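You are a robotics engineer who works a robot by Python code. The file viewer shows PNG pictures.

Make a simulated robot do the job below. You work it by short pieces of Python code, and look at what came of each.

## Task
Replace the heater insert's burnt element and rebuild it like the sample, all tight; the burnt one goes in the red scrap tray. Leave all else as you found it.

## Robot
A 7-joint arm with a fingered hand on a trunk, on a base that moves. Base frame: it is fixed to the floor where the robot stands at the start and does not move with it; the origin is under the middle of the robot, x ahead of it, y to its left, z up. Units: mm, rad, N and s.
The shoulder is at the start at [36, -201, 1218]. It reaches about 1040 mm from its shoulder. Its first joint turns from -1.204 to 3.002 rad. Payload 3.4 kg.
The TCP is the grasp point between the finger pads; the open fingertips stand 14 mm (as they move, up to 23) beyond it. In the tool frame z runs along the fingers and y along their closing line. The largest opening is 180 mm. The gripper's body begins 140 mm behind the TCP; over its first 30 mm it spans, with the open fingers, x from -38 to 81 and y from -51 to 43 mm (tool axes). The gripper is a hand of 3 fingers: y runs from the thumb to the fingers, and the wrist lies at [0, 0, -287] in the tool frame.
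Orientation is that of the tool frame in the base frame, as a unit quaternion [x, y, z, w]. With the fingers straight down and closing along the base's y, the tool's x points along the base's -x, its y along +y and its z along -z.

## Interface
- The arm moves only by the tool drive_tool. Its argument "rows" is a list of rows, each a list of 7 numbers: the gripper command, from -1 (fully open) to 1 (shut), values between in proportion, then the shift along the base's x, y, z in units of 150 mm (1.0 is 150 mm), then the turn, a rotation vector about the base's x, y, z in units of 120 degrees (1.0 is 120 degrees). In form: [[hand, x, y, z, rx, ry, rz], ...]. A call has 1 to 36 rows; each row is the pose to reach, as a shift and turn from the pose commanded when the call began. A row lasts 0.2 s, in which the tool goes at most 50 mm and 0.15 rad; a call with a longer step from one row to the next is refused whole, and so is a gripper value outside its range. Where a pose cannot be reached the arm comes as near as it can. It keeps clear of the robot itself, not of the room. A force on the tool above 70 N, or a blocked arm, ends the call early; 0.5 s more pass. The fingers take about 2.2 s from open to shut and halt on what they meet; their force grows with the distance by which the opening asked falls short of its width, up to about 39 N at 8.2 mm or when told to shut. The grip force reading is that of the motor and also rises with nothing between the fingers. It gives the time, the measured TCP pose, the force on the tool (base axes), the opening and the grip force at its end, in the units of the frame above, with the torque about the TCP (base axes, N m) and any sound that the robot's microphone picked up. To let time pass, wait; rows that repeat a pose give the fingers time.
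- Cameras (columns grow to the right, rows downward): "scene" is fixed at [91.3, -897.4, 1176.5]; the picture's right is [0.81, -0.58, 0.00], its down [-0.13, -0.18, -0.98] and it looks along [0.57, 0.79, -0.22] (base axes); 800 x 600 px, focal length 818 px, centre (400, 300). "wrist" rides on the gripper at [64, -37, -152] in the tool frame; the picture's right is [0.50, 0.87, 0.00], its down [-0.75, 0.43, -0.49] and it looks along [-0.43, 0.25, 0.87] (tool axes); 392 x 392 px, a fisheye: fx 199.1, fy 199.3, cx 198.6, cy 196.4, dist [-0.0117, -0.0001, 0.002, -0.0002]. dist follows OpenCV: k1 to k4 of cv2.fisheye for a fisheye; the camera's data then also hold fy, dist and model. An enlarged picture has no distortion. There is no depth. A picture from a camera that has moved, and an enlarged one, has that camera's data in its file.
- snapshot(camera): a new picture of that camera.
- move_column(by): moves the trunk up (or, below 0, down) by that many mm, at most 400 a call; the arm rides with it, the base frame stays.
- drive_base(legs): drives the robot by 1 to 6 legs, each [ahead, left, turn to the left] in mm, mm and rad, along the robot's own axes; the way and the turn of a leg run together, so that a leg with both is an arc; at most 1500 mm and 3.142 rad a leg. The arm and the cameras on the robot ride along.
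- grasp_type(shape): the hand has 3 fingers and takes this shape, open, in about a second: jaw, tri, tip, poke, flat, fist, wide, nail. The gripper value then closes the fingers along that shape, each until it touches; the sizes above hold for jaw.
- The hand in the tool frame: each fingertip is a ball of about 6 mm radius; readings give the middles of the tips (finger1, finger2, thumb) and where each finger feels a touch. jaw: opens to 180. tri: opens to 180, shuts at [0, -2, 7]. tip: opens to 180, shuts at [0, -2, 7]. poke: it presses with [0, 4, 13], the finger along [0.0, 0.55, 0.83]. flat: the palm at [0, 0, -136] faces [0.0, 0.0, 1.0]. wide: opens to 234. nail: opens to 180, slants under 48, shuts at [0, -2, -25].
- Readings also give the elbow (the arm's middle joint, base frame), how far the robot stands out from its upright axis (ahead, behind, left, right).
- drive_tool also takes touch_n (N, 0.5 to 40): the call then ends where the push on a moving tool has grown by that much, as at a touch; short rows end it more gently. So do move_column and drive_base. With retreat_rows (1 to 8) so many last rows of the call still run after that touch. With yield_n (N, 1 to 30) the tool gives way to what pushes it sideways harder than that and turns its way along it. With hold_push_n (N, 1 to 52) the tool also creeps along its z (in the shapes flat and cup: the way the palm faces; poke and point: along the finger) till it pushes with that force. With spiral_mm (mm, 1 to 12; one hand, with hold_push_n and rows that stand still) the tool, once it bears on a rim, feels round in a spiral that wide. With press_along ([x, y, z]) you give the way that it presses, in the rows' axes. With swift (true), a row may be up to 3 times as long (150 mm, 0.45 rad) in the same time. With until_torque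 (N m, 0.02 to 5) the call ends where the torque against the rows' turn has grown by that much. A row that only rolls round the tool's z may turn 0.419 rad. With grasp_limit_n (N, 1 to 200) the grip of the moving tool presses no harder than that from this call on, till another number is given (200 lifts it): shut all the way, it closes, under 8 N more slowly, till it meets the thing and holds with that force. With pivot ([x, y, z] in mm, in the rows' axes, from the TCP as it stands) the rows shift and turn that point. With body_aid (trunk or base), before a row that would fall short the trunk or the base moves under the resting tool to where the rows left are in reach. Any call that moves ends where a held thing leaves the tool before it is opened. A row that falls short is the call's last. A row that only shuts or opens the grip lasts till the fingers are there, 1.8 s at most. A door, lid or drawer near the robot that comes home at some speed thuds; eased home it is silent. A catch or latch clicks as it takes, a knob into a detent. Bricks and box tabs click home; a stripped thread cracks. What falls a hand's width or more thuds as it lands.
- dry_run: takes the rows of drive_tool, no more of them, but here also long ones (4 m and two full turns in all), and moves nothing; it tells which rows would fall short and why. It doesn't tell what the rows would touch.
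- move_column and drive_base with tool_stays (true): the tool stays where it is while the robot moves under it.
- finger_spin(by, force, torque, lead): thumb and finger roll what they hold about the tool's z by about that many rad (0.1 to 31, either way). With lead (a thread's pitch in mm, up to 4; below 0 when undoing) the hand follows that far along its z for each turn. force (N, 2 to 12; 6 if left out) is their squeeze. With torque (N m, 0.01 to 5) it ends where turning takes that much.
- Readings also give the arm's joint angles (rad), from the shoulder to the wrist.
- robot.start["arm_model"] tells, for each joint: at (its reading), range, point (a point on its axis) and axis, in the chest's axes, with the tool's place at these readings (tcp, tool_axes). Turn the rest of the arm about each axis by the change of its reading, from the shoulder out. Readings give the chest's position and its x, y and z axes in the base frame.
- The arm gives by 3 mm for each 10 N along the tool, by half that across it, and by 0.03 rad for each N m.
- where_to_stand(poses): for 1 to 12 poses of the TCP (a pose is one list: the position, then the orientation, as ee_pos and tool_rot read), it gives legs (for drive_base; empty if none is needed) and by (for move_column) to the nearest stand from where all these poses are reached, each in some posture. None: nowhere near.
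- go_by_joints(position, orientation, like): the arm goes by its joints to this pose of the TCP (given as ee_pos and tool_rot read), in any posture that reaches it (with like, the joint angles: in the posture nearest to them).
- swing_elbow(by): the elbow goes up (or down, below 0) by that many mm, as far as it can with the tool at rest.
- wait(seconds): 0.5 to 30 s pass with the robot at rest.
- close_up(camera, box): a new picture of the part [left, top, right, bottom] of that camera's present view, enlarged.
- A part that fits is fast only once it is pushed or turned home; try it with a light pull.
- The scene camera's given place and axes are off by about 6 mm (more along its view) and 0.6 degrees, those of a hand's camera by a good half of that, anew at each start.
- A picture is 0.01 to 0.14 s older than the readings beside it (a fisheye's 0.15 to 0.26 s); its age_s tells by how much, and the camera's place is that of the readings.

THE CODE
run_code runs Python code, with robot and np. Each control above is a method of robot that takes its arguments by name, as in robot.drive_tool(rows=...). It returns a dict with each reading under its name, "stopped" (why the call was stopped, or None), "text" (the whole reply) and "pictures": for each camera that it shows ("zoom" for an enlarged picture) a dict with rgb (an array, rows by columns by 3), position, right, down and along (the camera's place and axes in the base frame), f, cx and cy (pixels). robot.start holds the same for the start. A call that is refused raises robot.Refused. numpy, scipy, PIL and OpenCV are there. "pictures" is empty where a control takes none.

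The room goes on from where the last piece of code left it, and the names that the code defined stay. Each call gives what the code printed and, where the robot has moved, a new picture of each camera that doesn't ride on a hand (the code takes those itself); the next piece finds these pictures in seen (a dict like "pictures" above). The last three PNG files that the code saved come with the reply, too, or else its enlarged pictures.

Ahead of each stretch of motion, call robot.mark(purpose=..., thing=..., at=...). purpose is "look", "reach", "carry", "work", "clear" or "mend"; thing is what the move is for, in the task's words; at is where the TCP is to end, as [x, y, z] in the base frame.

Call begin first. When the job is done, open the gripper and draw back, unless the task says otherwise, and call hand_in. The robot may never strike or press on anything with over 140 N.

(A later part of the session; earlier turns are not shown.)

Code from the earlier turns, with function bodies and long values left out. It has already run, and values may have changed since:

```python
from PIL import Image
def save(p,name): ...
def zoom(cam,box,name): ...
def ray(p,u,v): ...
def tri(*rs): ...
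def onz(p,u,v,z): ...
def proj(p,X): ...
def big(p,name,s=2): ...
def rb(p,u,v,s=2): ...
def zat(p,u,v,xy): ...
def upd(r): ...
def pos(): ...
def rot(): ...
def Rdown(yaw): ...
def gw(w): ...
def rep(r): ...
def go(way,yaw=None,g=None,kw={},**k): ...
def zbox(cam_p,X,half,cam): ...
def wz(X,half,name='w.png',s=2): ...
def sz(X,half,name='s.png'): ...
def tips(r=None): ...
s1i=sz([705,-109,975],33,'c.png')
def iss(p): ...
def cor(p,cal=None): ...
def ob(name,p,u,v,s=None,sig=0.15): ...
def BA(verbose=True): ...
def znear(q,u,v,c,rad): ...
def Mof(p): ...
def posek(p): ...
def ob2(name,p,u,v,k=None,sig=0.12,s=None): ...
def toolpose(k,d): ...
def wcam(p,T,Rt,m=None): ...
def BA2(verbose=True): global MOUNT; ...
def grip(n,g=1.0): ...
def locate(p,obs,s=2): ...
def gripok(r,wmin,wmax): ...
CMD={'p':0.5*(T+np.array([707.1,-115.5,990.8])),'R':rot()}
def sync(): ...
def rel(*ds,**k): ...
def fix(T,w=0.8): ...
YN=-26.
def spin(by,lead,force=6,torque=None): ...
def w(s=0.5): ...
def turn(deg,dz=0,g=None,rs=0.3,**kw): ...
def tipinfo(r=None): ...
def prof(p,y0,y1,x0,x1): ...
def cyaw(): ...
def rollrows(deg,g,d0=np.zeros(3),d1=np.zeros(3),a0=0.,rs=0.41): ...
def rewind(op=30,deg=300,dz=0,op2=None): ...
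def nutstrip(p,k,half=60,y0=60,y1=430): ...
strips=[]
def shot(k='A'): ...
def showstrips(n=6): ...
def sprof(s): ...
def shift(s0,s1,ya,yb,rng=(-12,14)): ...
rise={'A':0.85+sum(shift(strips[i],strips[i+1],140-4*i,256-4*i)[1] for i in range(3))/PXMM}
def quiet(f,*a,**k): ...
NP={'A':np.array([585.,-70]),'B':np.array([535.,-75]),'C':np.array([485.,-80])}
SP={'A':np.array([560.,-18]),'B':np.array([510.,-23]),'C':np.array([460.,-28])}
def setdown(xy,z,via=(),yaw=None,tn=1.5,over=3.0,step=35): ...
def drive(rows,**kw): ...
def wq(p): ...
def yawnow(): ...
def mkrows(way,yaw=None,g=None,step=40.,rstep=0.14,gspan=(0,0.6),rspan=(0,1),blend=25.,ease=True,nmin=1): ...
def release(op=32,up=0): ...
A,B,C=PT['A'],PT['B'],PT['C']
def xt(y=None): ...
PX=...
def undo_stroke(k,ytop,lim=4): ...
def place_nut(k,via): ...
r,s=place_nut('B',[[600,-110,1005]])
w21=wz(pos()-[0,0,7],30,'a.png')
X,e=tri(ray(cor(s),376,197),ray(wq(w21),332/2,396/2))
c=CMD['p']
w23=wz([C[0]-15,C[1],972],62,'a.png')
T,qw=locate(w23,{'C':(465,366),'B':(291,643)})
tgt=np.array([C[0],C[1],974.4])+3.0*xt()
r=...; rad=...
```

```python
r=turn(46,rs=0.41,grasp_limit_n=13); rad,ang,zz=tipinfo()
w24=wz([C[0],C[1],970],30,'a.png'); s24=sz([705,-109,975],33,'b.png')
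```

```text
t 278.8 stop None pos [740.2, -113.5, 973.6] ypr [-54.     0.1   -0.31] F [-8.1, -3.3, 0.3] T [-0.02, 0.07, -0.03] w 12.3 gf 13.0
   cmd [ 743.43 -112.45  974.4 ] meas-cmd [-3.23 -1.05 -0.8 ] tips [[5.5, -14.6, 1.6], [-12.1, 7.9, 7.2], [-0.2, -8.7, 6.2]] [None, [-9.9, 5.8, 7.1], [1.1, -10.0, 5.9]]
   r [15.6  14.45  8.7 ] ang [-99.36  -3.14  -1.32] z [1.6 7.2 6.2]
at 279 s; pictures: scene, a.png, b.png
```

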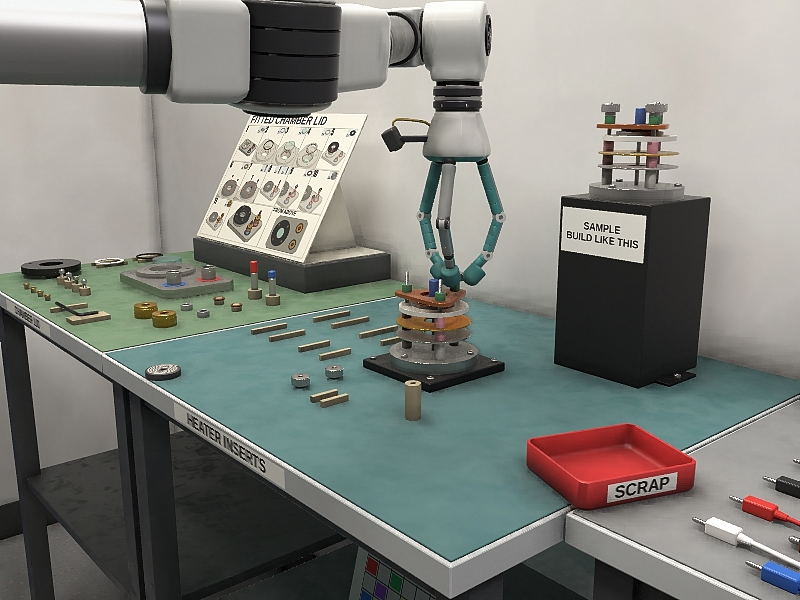

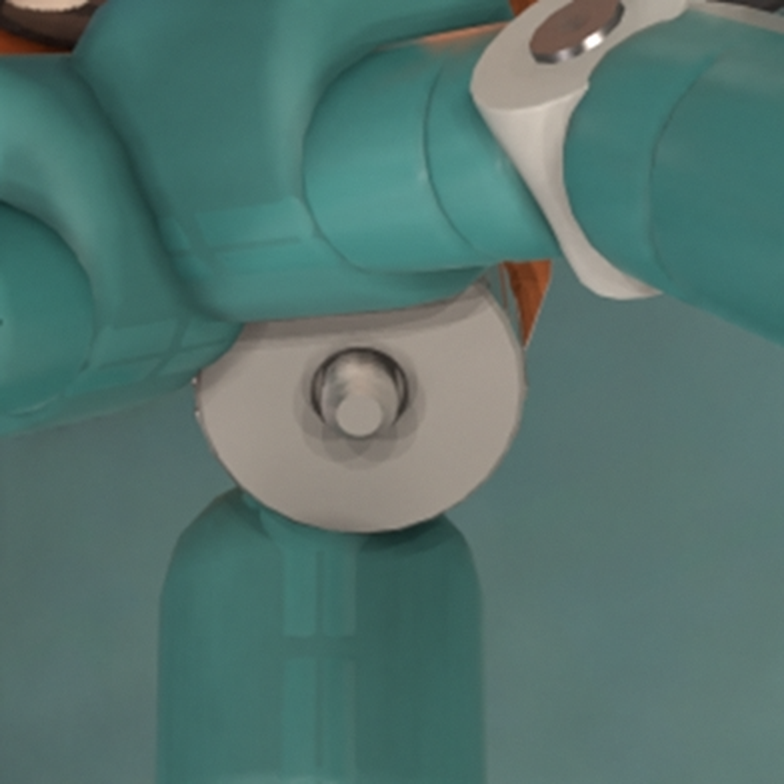

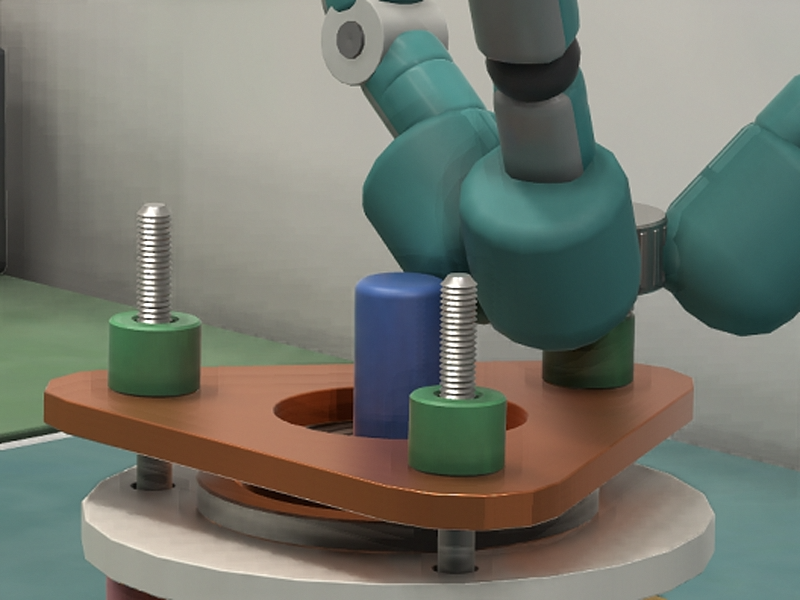

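```python
r=drive([[gw(30),0,0,0,0,0,0]],grasp_limit_n=7)
r=drive([[gw(30),0,0,0,0,0,-22/120],[gw(30),0,0,0,0,0,-44/120],[gw(34),0,0,0,0,0,-66/120]])
s25=sz([705,-109,975],33,None)
for p in (s1i,s25): print(prof(p,222,242,575,600)); print(prof(p,290,326,575,600))
Image.fromarray(np.hstack([p['rgb'][175:335,495:685] for p in (s1i,s25)])).resize((1140,480),Image.LANCZOS).save('c.png')
r=drive([[1,0,0,0,0,0,0]],grasp_limit_n=7); rad,ang,zz=tipinfo()
if rad.mean()>13.3:
    r=turn(50,rs=0.3,grasp_limit_n=12); rad,ang,zz=tipinfo()
w24=wz([C[0],C[1],970],30,'a.png'); s24=sz([705,-109,975],33,'b.png')
```

```text
t 280.6 stop None pos [741.5, -114.9, 974.0] ypr [-53.9    0.1   -0.31] F [-0.5, 0.2, 0.6] T [0.03, -0.01, 0.0] w 30.8 gf 0.0
   cmd [ 743.43 -112.45  974.4 ] meas-cmd [-1.93 -2.45 -0.4 ] tips [[19.6, 11.0, 7.2], [-19.1, 11.2, 8.2], [-0.2, -22.3, 6.9]] None
t 281.9 stop None pos [743.9, -113.0, 974.5] ypr [-120.25   -0.04   -0.16] F [0.0, 0.1, 0.9] T [0.01, 0.01, -0.01] w 33.6 gf 0.1
   cmd [ 743.43 -112.45  974.4 ] meas-cmd [ 0.47 -0.55  0.1 ] tips [[19.6, 12.2, 6.5], [-19.6, 11.3, 8.5], [0.1, -22.8, 7.4]] None
[113. 116. 119. 123. 126. 124. 128. 137. 155. 164. 154. 113.  85.  93.  99. 114. 130. 110.  91.  96.]
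[ 97.  96.  93.  92.  96. 100.  95.  80.  54.  40.  52.  56.  54.  54.  54.  54.  54.  55.  54.  54.  54.  55.  55.  54.  55.  56.  68.  76.  58.  37.  28.
  28.  35.  44.  49.  52.]
[120. 122. 125. 125. 125. 137. 165. 191. 204. 161.  90.  77.  89. 100. 130. 130.  92.  86.  91.  91.]
[92. 89. 90. 93. 96. 87. 67. 47. 44. 50. 51. 52. 51. 51. 52. 51. 51. 51. 51. 52. 52. 51. 51. 51. 56. 70. 72. 60. 50. 43. 43. 42. 45. 51. 52. 51.]
t 283.7 stop None pos [743.9, -113.1, 974.2] ypr [-120.1    -0.14   -0.21] F [-0.2, -1.1, 0.1] T [-0.06, 0.01, -0.03] w 19.4 gf 6.6
   cmd [ 743.43 -112.45  974.4 ] meas-cmd [ 0.47 -0.65 -0.2 ] tips [[11.4, 6.9, 6.4], [-12.6, 7.4, 7.1], [0.5, -16.4, 5.4]] [[8.9, 4.4, 6.8], [-8.0, 5.2, 6.7], [1.4, -12.2, 6.1]]
   r [13.33 14.61 16.41] ang [ 1.18 -0.43  1.75] z [6.4 7.1 5.4]
t 285.0 stop None pos [744.2, -113.2, 974.4] ypr [-70.05   0.19  -0.13] F [0.8, 0.1, 0.2] T [0.01, -0.02, -0.07] w 18.8 gf 12.0
   cmd [ 743.43 -112.45  974.4 ] meas-cmd [ 0.77 -0.75  0.  ] tips [[12.0, 8.5, 7.5], [-12.1, 4.7, 6.5], [0.3, -14.9, 6.6]] [[9.0, 5.5, 7.5], [-8.3, 4.9, 6.9], [0.6, -11.6, 6.2]]
   r [14.71 12.98 14.9 ] ang [5.31 8.77 1.15] z [7.5 6.5 6.6]
at 285 s; pictures: scene, c.png, a.png, b.png
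```

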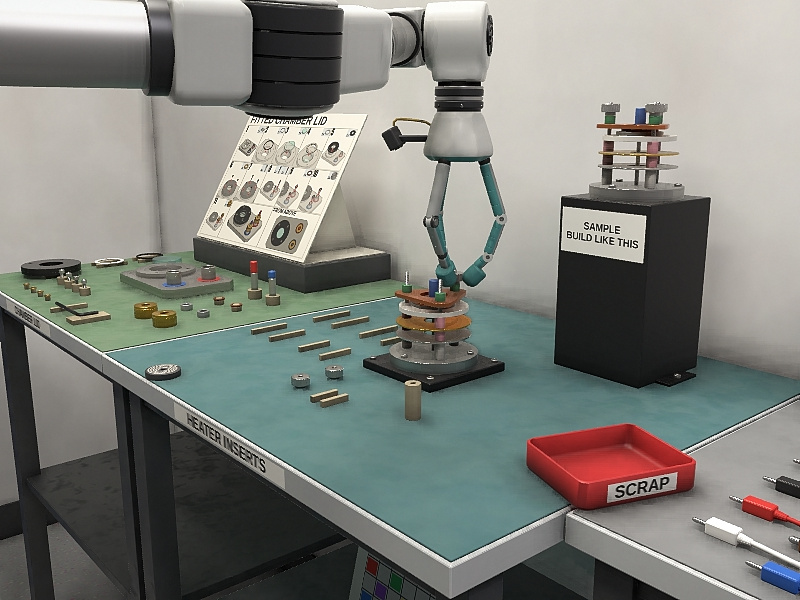

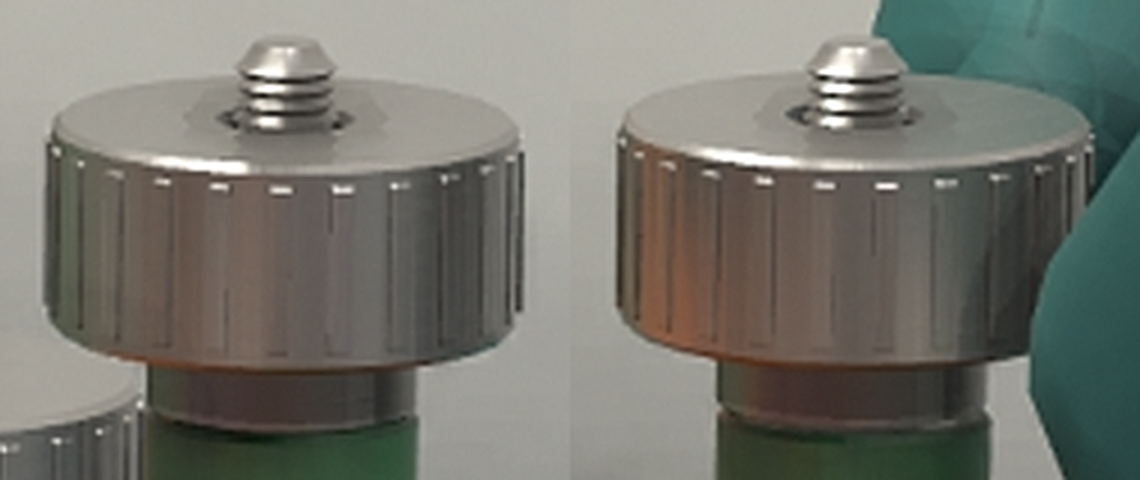

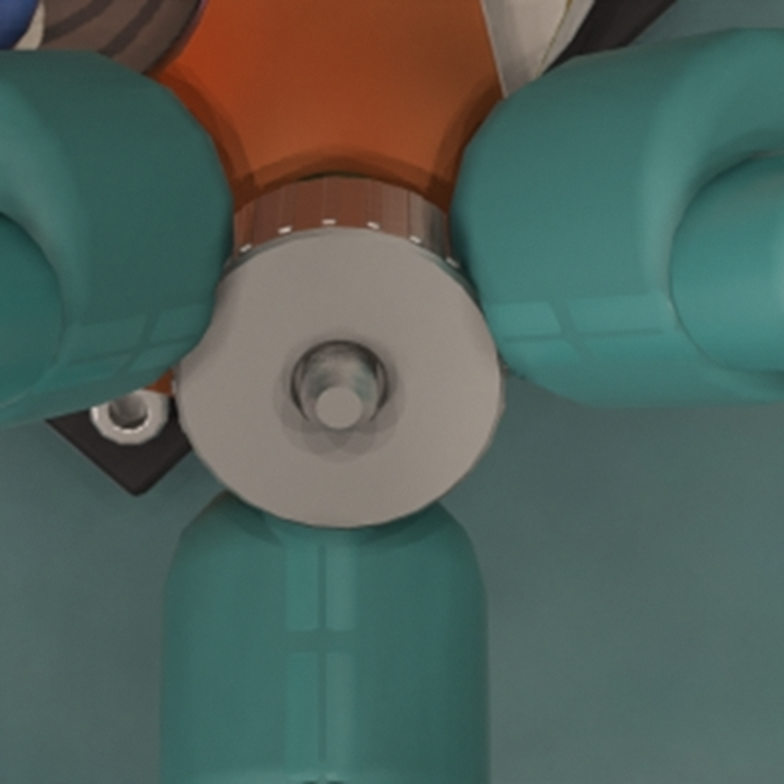

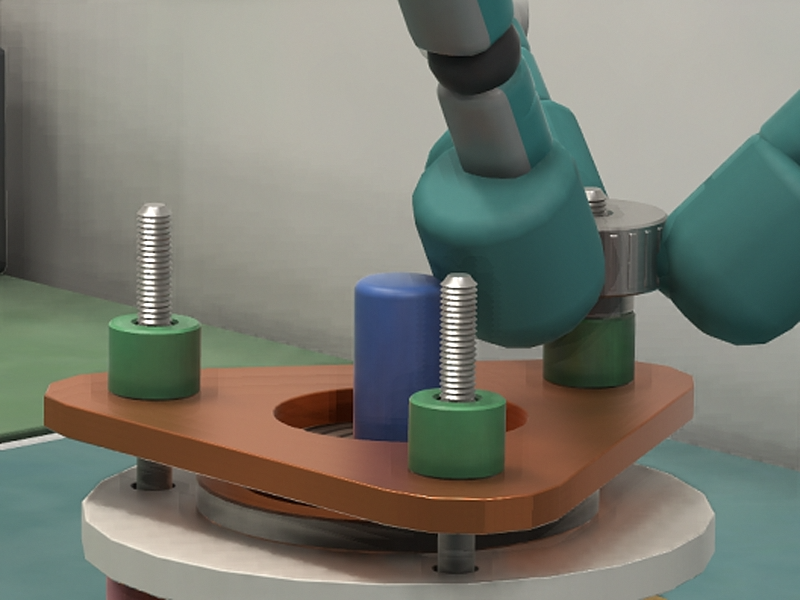

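```python
r=turn(45,rs=0.41,grasp_limit_n=7); tipinfo()
d=np.array([C[0]+0.5,C[1],975.2])-CMD['p']
r=drive(rollrows(112-yawnow(),1,d1=d),grasp_limit_n=4); tipinfo(); print(r['joint angles'])
r=rewind(30)
strips.append(nutstrip(s1i,'C',80)); shot('C')
c,d=shift(strips[-2],strips[-1],132,248); rise['C']=d/PX['C']; print(c,rise)
if 0.3<rise['C']<0.95:
    for i in range(4):
        d=undo_stroke('C',132)
        if d is None or not 0.35<d<0.95 or rise['C']>2.7: break
showstrips()
```

```text
t 286.1 stop None pos [743.3, -113.5, 974.0] ypr [-25.18   0.25   0.06] F [3.3, 0.1, 0.2] T [0.05, -0.04, -0.03] w 18.3 gf 6.7
   cmd [ 743.43 -112.45  974.4 ] meas-cmd [-0.13 -1.05 -0.4 ] tips [[12.8, 6.1, 7.1], [-10.4, 7.6, 6.6], [0.3, -14.9, 6.6]] [[10.2, 4.8, 7.0], [-7.5, 6.0, 6.9], [1.1, -10.6, 5.8]]
   r [14.18 12.88 14.9 ] ang [-4.52 -6.16  1.15] z [7.1 6.6 6.6]
t 288.2 stop None pos [743.1, -110.8, 974.7] ypr [112.02  -0.16   0.38] F [-4.0, 0.6, 0.6] T [0.05, 0.03, 0.0] w 17.7 gf 4.1
   cmd [ 743.93 -112.45  975.2 ] meas-cmd [-0.83  1.65 -0.5 ] tips [[12.3, 7.8, 6.7], [-12.3, 8.0, 7.7], [0.3, -15.0, 5.7]] [[9.3, 6.3, 6.9], [-8.7, 6.6, 7.4], [1.0, -10.6, 7.1]]
   r [14.56 14.67 15.  ] ang [ 2.38 -3.04  1.15] z [6.7 7.7 5.7]
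[1.618, 0.272, -1.475, 1.011, 1.524, -1.66, -2.789]
t 292.8 stop None pos [744.2, -111.3, 975.2] ypr [171.98  -0.14  -0.33] F [-0.3, 0.2, 0.2] T [0.0, 0.05, 0.01] w 30.4 gf 0.0
   cmd [ 743.93 -112.45  975.2 ] meas-cmd [0.27 1.15 0.  ] tips [[18.2, 11.0, 8.6], [-18.9, 11.3, 7.3], [-0.2, -20.8, 6.7]] None
0.8988314798238904 {'A': np.float64(3.1033234749208796), 'B': np.float64(2.9356946441261527), 'C': np.float64(0.6867600513679973)}
(None, [744.4, -113.6, 975.3], [-0.4, -1.9, 0.3], -0.01, [15.3, 15.6, 14.4]) corr 0.94 up 0.64 total 1.33
(None, [743.4, -112.0, 976.8], [-1.1, -0.9, 1.2], 0.0, [15.1, 15.9, 15.3]) corr 0.97 up 0.62 total 1.95
(None, [743.5, -111.4, 977.2], [-1.8, -1.3, 1.9], 0.02, [14.4, 14.7, 14.7]) corr 0.98 up 0.63 total 2.58
(None, [745.3, -112.8, 978.4], [-1.7, -0.4, -0.7], -0.03, [13.5, 15.6, 15.4]) corr 0.90 up 0.66 total 3.23
at 327 s; pictures: scene, a.png
```

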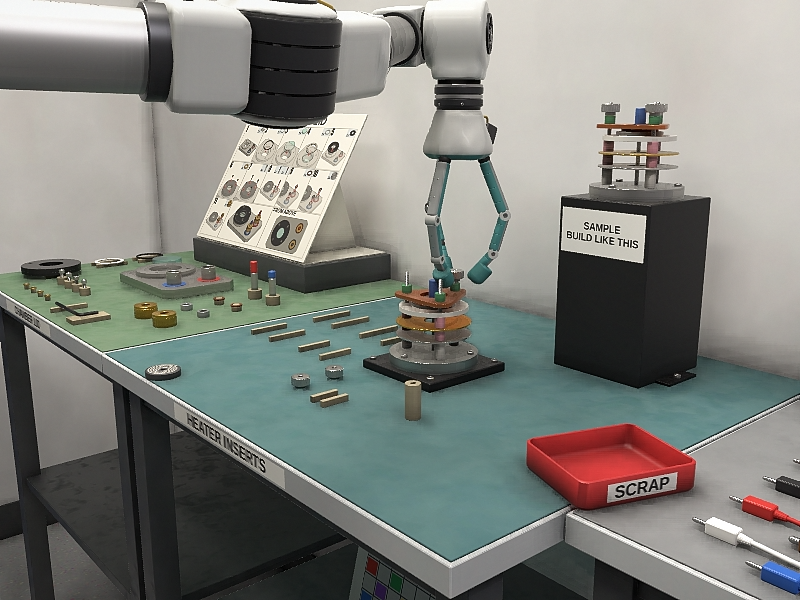

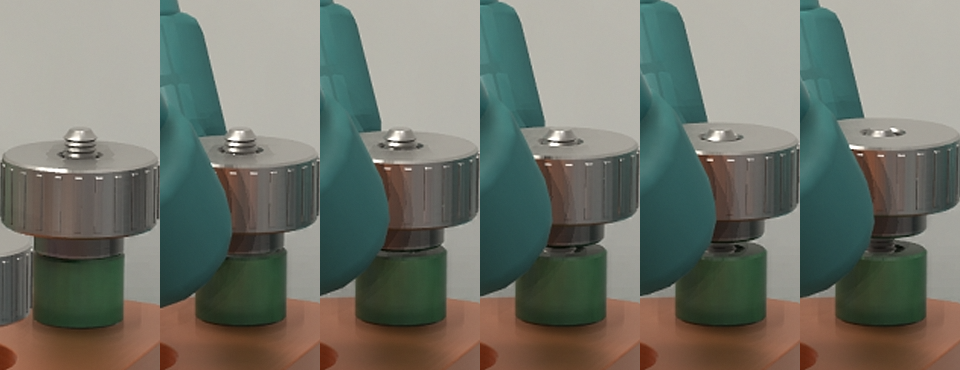

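```python
robot.mark(purpose='carry',thing='third thumb nut, to the mat',at=[*NP['C'],866])
r=drive([[gw(18),0,0,0,0,0,0]]+rollrows(34-yawnow(),gw(18),d1=np.array([0,0,978.3-CMD['p'][2]])),grasp_limit_n=4); tipinfo()
r=rel([0,0,26],step=8,kw=dict(touch_n=4)); rad,ang,zz=tipinfo()
s20=sz([705,-109,975],33,'c.png')
if not r['stopped'] and rad.mean()>12.5:
    r=setdown(NP['C'],865.8,via=[[580,-100,1010]],yaw=34,over=3.5); tipinfo()
    s=sz([*NP['C'],865],25,'b.png'); w21=wz(pos()-[0,0,7],30,'a.png')
```

```text
t 330.6 stop None pos [743.9, -111.6, 976.8] ypr [34.19  0.15  0.29] F [0.3, 0.2, -0.5] T [-0.01, 0.04, 0.02] w 18.1 gf 1.8
   cmd [ 743.93 -112.45  978.3 ] meas-cmd [-0.03  0.85 -1.5 ] tips [[13.4, 8.6, 6.8], [-13.4, 8.1, 6.7], [0.3, -14.8, 7.4]] [[8.8, 5.7, 6.6], [-8.3, 6.4, 6.9], [0.7, -10.2, 6.6]]
   r [15.92 15.66 14.8 ] ang [ 2.69 -1.15  1.16] z [6.8 6.7 7.4]
t 332.4 stop None pos [743.8, -112.2, 1002.2] ypr [34.08  0.19  0.18] F [-0.8, -0.9, -0.8] T [-0.01, -0.03, -0.03] w 19.6 gf 3.1
   cmd [ 743.93 -112.45 1004.3 ] meas-cmd [-0.13  0.25 -2.1 ] tips [[12.9, 7.5, 6.6], [-13.4, 8.1, 6.7], [0.3, -14.8, 7.4]] [[8.7, 5.7, 7.1], [-9.2, 5.8, 8.0], [1.0, -10.6, 6.8]]
   r [14.92 15.66 14.8 ] ang [ 0.17 -1.15  1.16] z [6.6 6.7 7.4]
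t 335.4 stop None pos [485.6, -78.7, 872.7] ypr [34.08  0.08  0.14] F [0.9, -0.7, -0.4] T [0.01, -0.04, -0.01] w 19.6 gf 3.6
   cmd [485.  -80.  871.8] meas-cmd [0.6 1.3 0.9] tips [[12.9, 7.5, 6.6], [-13.4, 8.1, 6.7], [0.3, -14.8, 7.4]] [[9.4, 6.1, 7.1], [-9.5, 5.9, 7.1], [0.6, -10.1, 7.1]]
t 337.0 stop stopped in row 4: the force on the tool changed by as much as was asked; the commanded pose now lies on the row's line, as far along as the tool got pos [484.4, -80.8, 864.6] ypr [34.19 -0.03  0.11] F [-0.4, 0.0, 0.0] T [0.03, -0.04, 0.0] w 19.5 gf 3.0
   cmd [485.  -80.  864.6] meas-cmd [-0.6 -0.8  0. ] tips [[12.9, 7.5, 6.6], [-13.4, 8.1, 6.7], [0.3, -14.8, 7.4]] [[8.9, 6.7, 5.8], [-9.8, 7.3, 9.0], [0.8, -10.1, 6.9]]
   r [14.92 15.66 14.8 ] ang [ 0.17 -1.15  1.16] z [6.6 6.7 7.4]
at 337 s; pictures: scene, c.png, b.png, a.png
```

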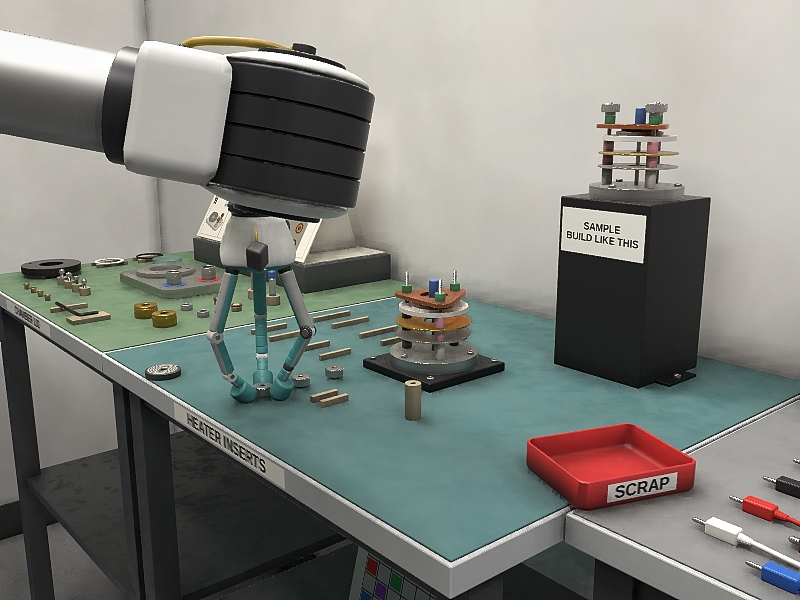

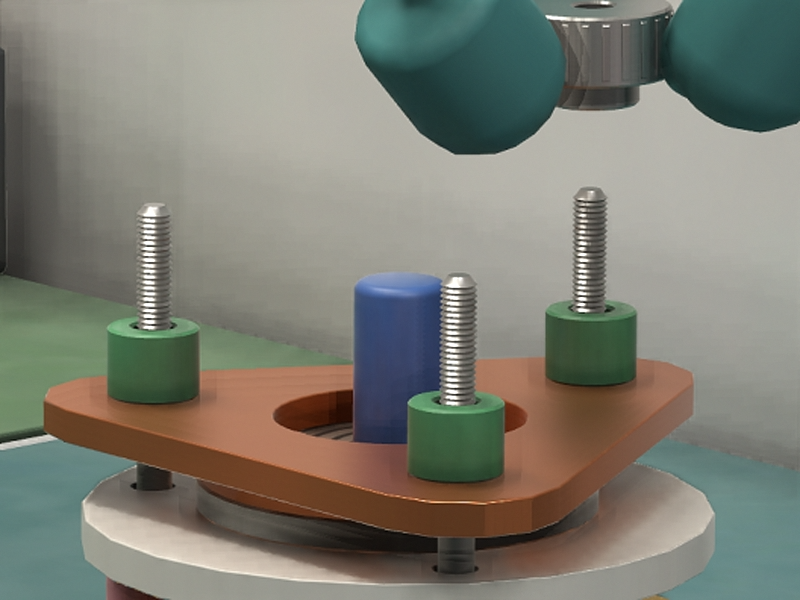

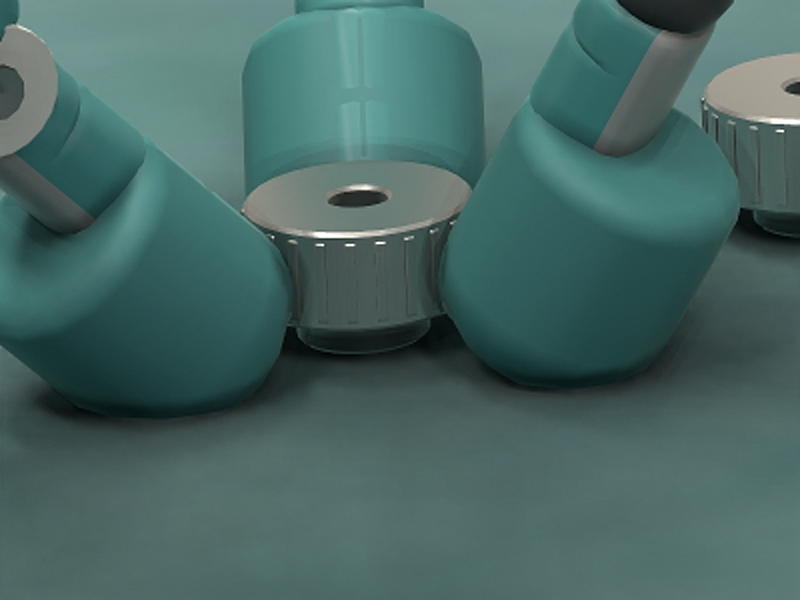

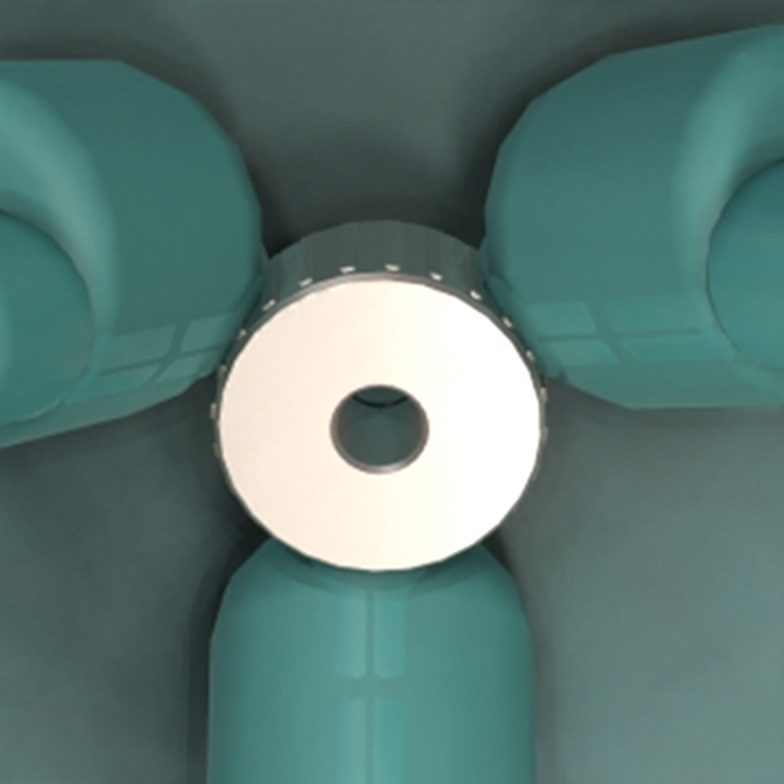

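```python
robot.mark(purpose='clear',thing='third thumb nut',at=[485,-80,900])
r=release(32)
robot.mark(purpose='reach',thing='first green spacer',at=[A[0],A[1],963])
c=CMD['p']
r=go([[c[0],c[1],930],[590,-85,1003],[A[0],A[1],1003],[A[0],A[1],980]],YN,gw(23),blend=20,gspan=(0.2,0.6))
w23=wz([A[0]+12,A[1]-8,968],55,'a.png'); s23=sz([705,-109,975],33,'b.png')
```

```text
t 338.7 stop None pos [484.5, -80.7, 864.7] ypr [34.19 -0.03  0.11] F [-0.1, 0.2, 0.7] T [0.03, 0.03, 0.01] w 33.5 gf 0.1
   cmd [485.  -80.  864.6] meas-cmd [-0.5 -0.7  0.1] tips [[20.4, 10.8, 6.8], [-19.1, 12.0, 6.9], [-0.4, -21.6, 7.0]] [None, [-19.9, 10.8, 15.0], None]
t 341.2 stop None pos [687.4, -84.6, 978.6] ypr [-25.88   0.06  -0.25] F [-0.3, -0.6, 0.4] T [-0.02, 0.01, 0.01] w 22.7 gf 0.0
   cmd [687.32 -85.68 980.  ] meas-cmd [ 0.08  1.08 -1.4 ] tips [[14.7, 8.8, 6.7], [-15.0, 8.9, 7.1], [-0.3, -17.8, 6.3]] None
at 341 s; pictures: scene, a.png, b.png
```

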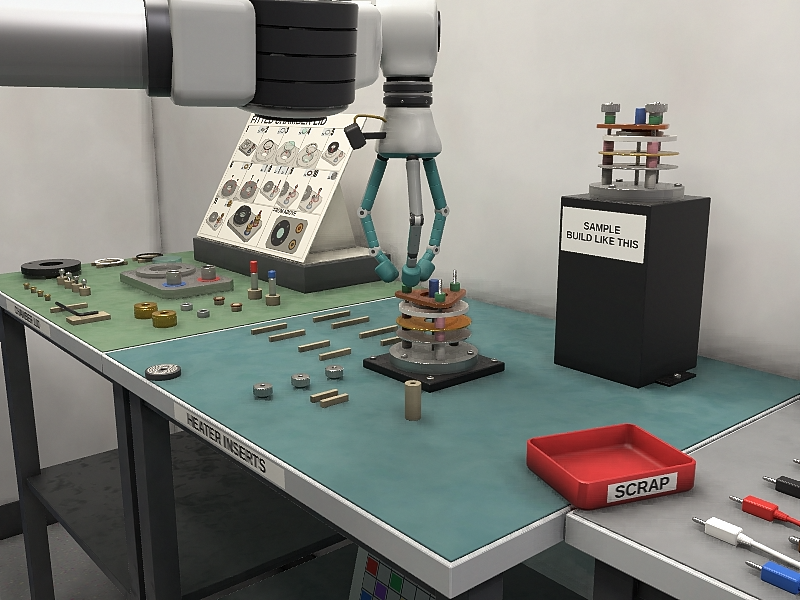

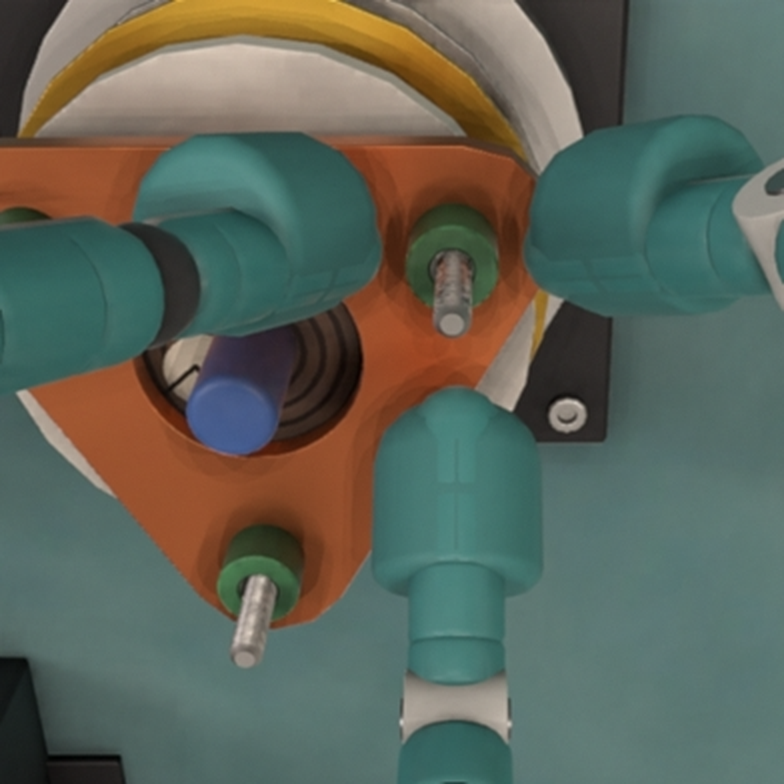

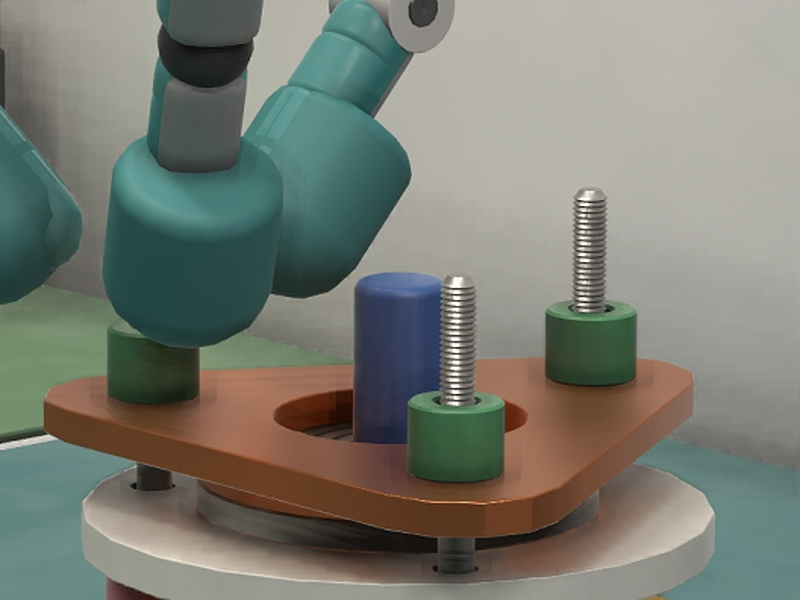

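```python
T,qw=locate(w23,{'A':(452,323),'C':(246,657)}); fix(T)
r=go([[A[0],A[1],970],[A[0],A[1],963.4]],step=6,blend=2,kw=dict(touch_n=2.5))
r=drive([[gw(9),0,0,0,0,0,0]],grasp_limit_n=2); tipinfo()
r=w()
w24=wz([A[0],A[1],960],30,'a.png'); s24=sz([705,-109,975],33,'b.png')
```

```text
true tcp [688.01 -85.58 978.99] d [ 0.61 -0.98  0.39 -0.   -0.01  0.02] cost 1.0
t 342.4 stop None pos [684.6, -83.9, 962.2] ypr [-25.77   0.06  -0.25] F [-0.3, -1.1, 2.9] T [0.0, -0.04, 0.0] w 22.7 gf 0.1
   cmd [687.32 -85.68 963.4 ] meas-cmd [-2.72  1.78 -1.2 ] tips [[14.7, 8.8, 6.7], [-15.0, 8.9, 7.1], [-0.3, -17.8, 6.3]] [None, [-14.8, 8.2, 15.2], None]
t 343.2 stop None pos [685.7, -85.0, 963.0] ypr [-25.77  -0.05  -0.22] F [0.4, 0.2, 2.3] T [-0.01, 0.0, -0.01] w 12.2 gf 1.5
   cmd [687.32 -85.68 963.4 ] meas-cmd [-1.62  0.68 -0.4 ] tips [[10.0, 5.5, 7.5], [-10.3, 6.2, 7.0], [0.2, -10.7, 6.7]] [[5.7, 3.7, 8.2], [-8.4, 4.2, 10.9], [-1.1, -6.9, 8.4]]
   r [11.41 12.02 10.7 ] ang [-1.19 -1.05  1.07] z [7.5 7.  6.7]
t 343.7 stop None pos [685.6, -84.9, 963.0] ypr [-25.77  -0.03  -0.11] F [0.3, 0.9, 1.3] T [0.01, -0.06, -0.01] w 12.1 gf 1.7
    [[9.7, 4.8, 7.6], [-10.3, 6.2, 7.0], [0.2, -10.7, 6.7]] [[4.9, 3.4, 8.0], [-7.4, 4.3, 10.7], [-0.7, -7.3, 7.9]] [0.25, 0.12, 2.03]
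at 344 s; pictures: scene, a.png, b.png
```

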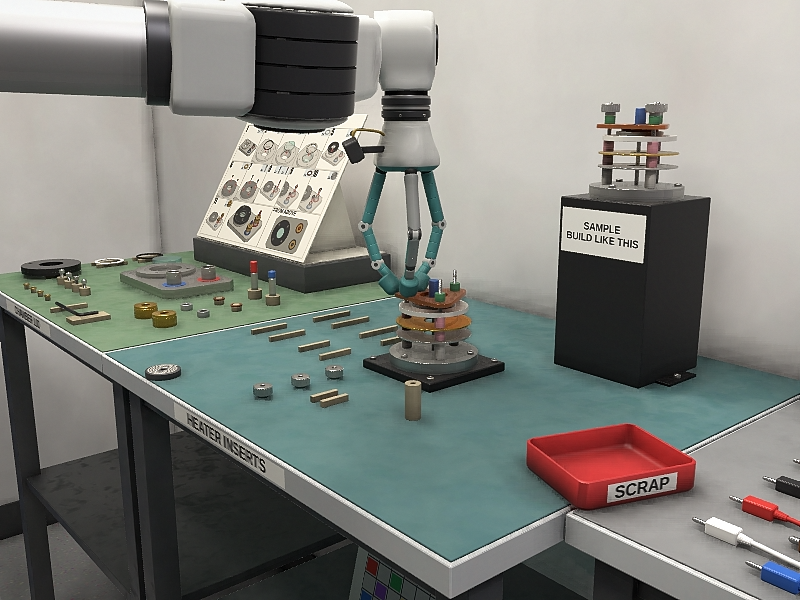

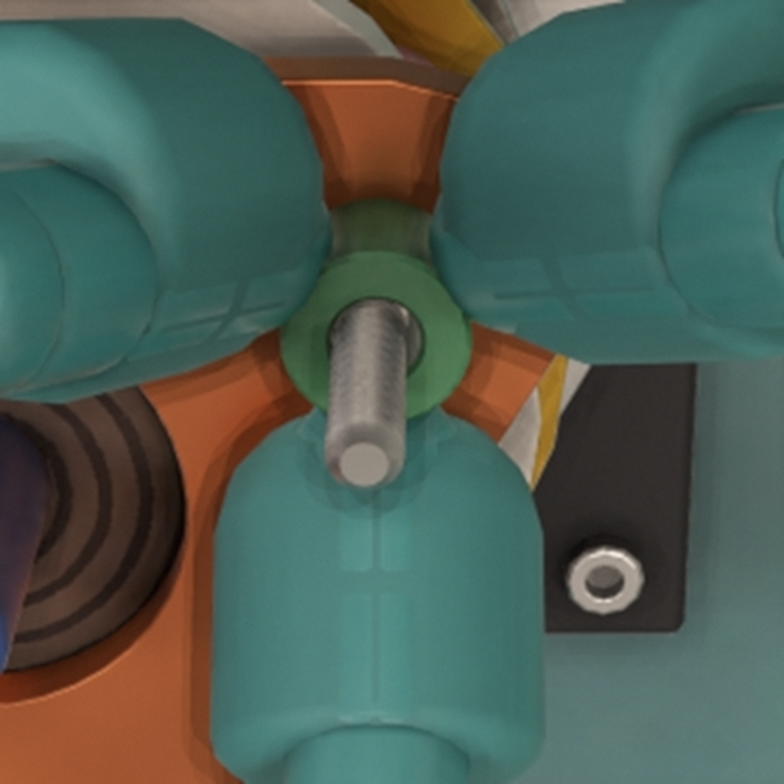

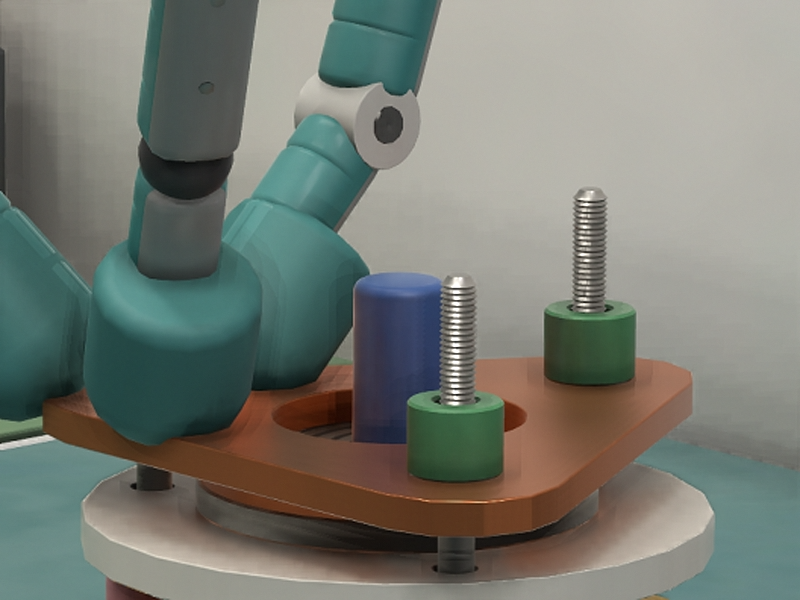

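```python
robot.mark(purpose='carry',thing='first green spacer, to the mat',at=[*SP['A'],864])
r=rel([0,0,38],step=9); rad,ang,zz=tipinfo()
w24=wz(pos()-[0,0,7],30,'a.png'); s24=sz([A[0],A[1],985],33,'b.png')
```

```text
t 345.3 stop None pos [686.5, -85.2, 1000.9] ypr [-25.77   0.06  -0.25] F [0.5, -0.4, 0.5] T [-0.01, -0.02, -0.01] w 11.9 gf 1.7
   cmd [ 687.32  -85.68 1001.4 ] meas-cmd [-0.82  0.48 -0.5 ] tips [[9.7, 4.8, 7.6], [-10.3, 6.2, 7.0], [0.2, -10.7, 6.7]] [[5.6, 3.8, 7.1], [-5.5, 2.3, 6.4], [-0.7, -5.9, 7.2]]
   r [10.82 12.02 10.7 ] ang [-3.67 -1.05  1.07] z [7.6 7.  6.7]
at 345 s; pictures: scene, a.png, b.png
```

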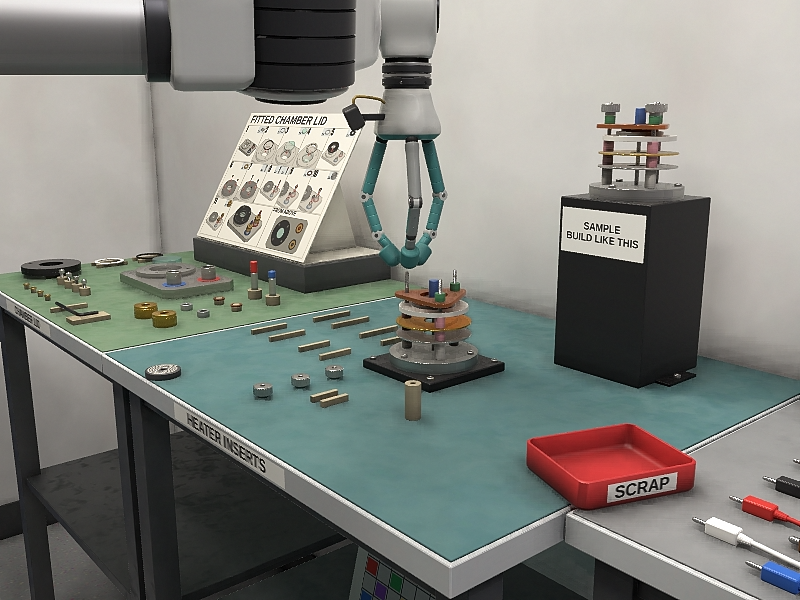

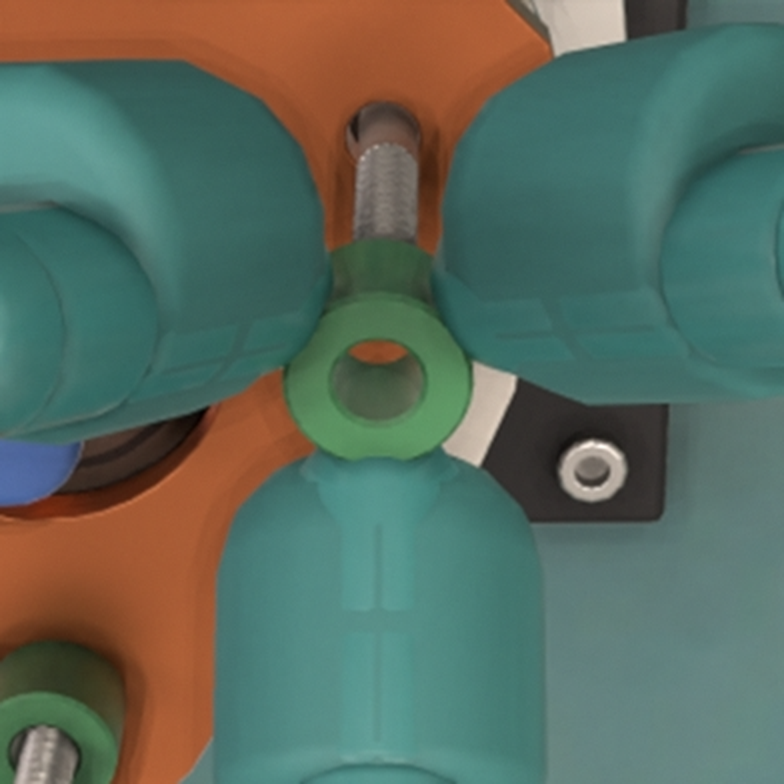

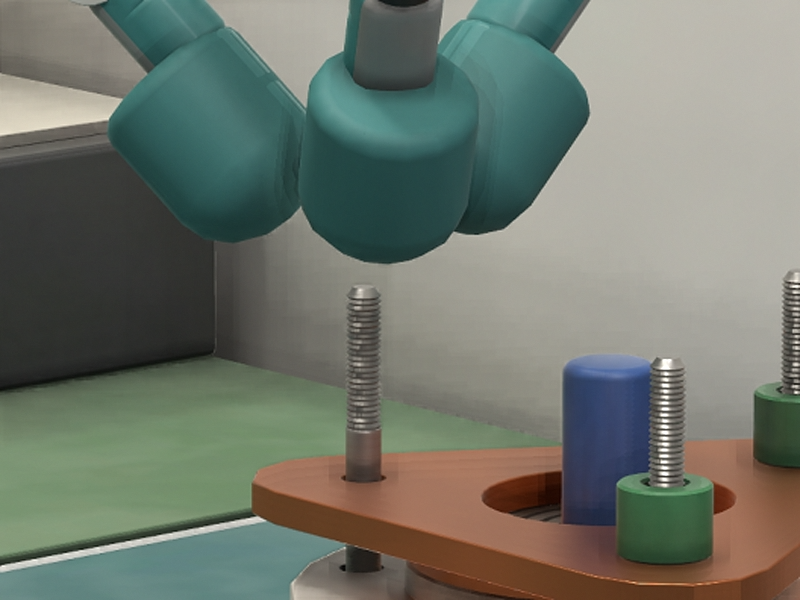

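```python
SPPIC={}
def place_spacer(k,via):
    r=setdown(SP[k],864.2,via=via,tn=1.8,over=2.5); tipinfo()
    robot.mark(purpose='clear',thing='green spacer',at=[*SP[k],900])
    r=drive([[gw(23),0,0,0,0,0,0]])
    wp=wz(pos()-[0,0,7],30,'c.png'); SPPIC[k]=(wp,wq(wp)); return r
place_spacer('A',[[595,-40,1004]])
robot.mark(purpose='reach',thing='second green spacer',at=[B[0],B[1],963])
c=CMD['p']
r=go([[c[0],c[1],930],[610,-80,1003],[B[0],B[1],1003],[B[0],B[1],980]],YN,gw(23),blend=20)
w23=wz([B[0]+8,B[1]+10,968],55,'a.png'); s23=sz([540,-45,860],50,'b.png')
```

```text
t 347.7 stop None pos [559.5, -16.1, 871.4] ypr [-25.77   0.03   0.11] F [-0.7, -0.1, -0.3] T [0.02, -0.01, 0.0] w 10.4 gf 1.8
   cmd [560.  -18.  870.2] meas-cmd [-0.5  1.9  1.2] tips [[10.5, 6.0, 6.8], [-10.3, 6.2, 7.0], [0.2, -10.7, 6.7]] [[5.6, 3.8, 7.0], [-5.8, 3.1, 7.5], [-1.4, -5.9, 7.1]]
t 349.1 stop stopped in row 3: the force on the tool changed by as much as was asked; the commanded pose now lies on the row's line, as far along as the tool got pos [559.6, -15.9, 865.3] ypr [-25.77   0.14   0.09] F [-0.8, 0.4, 0.7] T [-0.02, -0.02, 0.03] w 10.3 gf 2.3
   cmd [560.  -18.  865.3] meas-cmd [-0.4  2.1  0. ] tips [[10.5, 6.0, 6.8], [-10.3, 6.2, 7.0], [0.2, -10.7, 6.7]] [[4.4, 3.6, 7.0], [-6.0, 3.1, 7.2], [-0.9, -7.5, 8.3]]
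   r [12.09 12.02 10.7 ] ang [-0.26 -1.05  1.07] z [6.8 7.  6.7]
t 350.2 stop None pos [559.8, -16.1, 865.2] ypr [-25.77   0.05   0.22] F [-0.6, 0.8, -0.1] T [-0.02, -0.02, -0.03] w 23.7 gf 0.0
   cmd [560.  -18.  865.3] meas-cmd [-0.2  1.9 -0.1] tips [[15.0, 9.0, 7.1], [-16.0, 9.1, 6.5], [-0.6, -17.5, 6.6]] None
t 352.8 stop None pos [690.9, -146.4, 976.6] ypr [-25.77   0.14   0.09] F [-0.3, -0.2, -0.3] T [-0.05, 0.0, 0.01] w 23.8 gf 0.0
   cmd [ 692.21 -147.65  980.  ] meas-cmd [-1.31  1.25 -3.4 ] tips [[15.0, 9.0, 7.1], [-16.0, 9.1, 6.5], [-0.6, -17.5, 6.6]] None
at 353 s; pictures: scene, c.png, a.png, b.png
```

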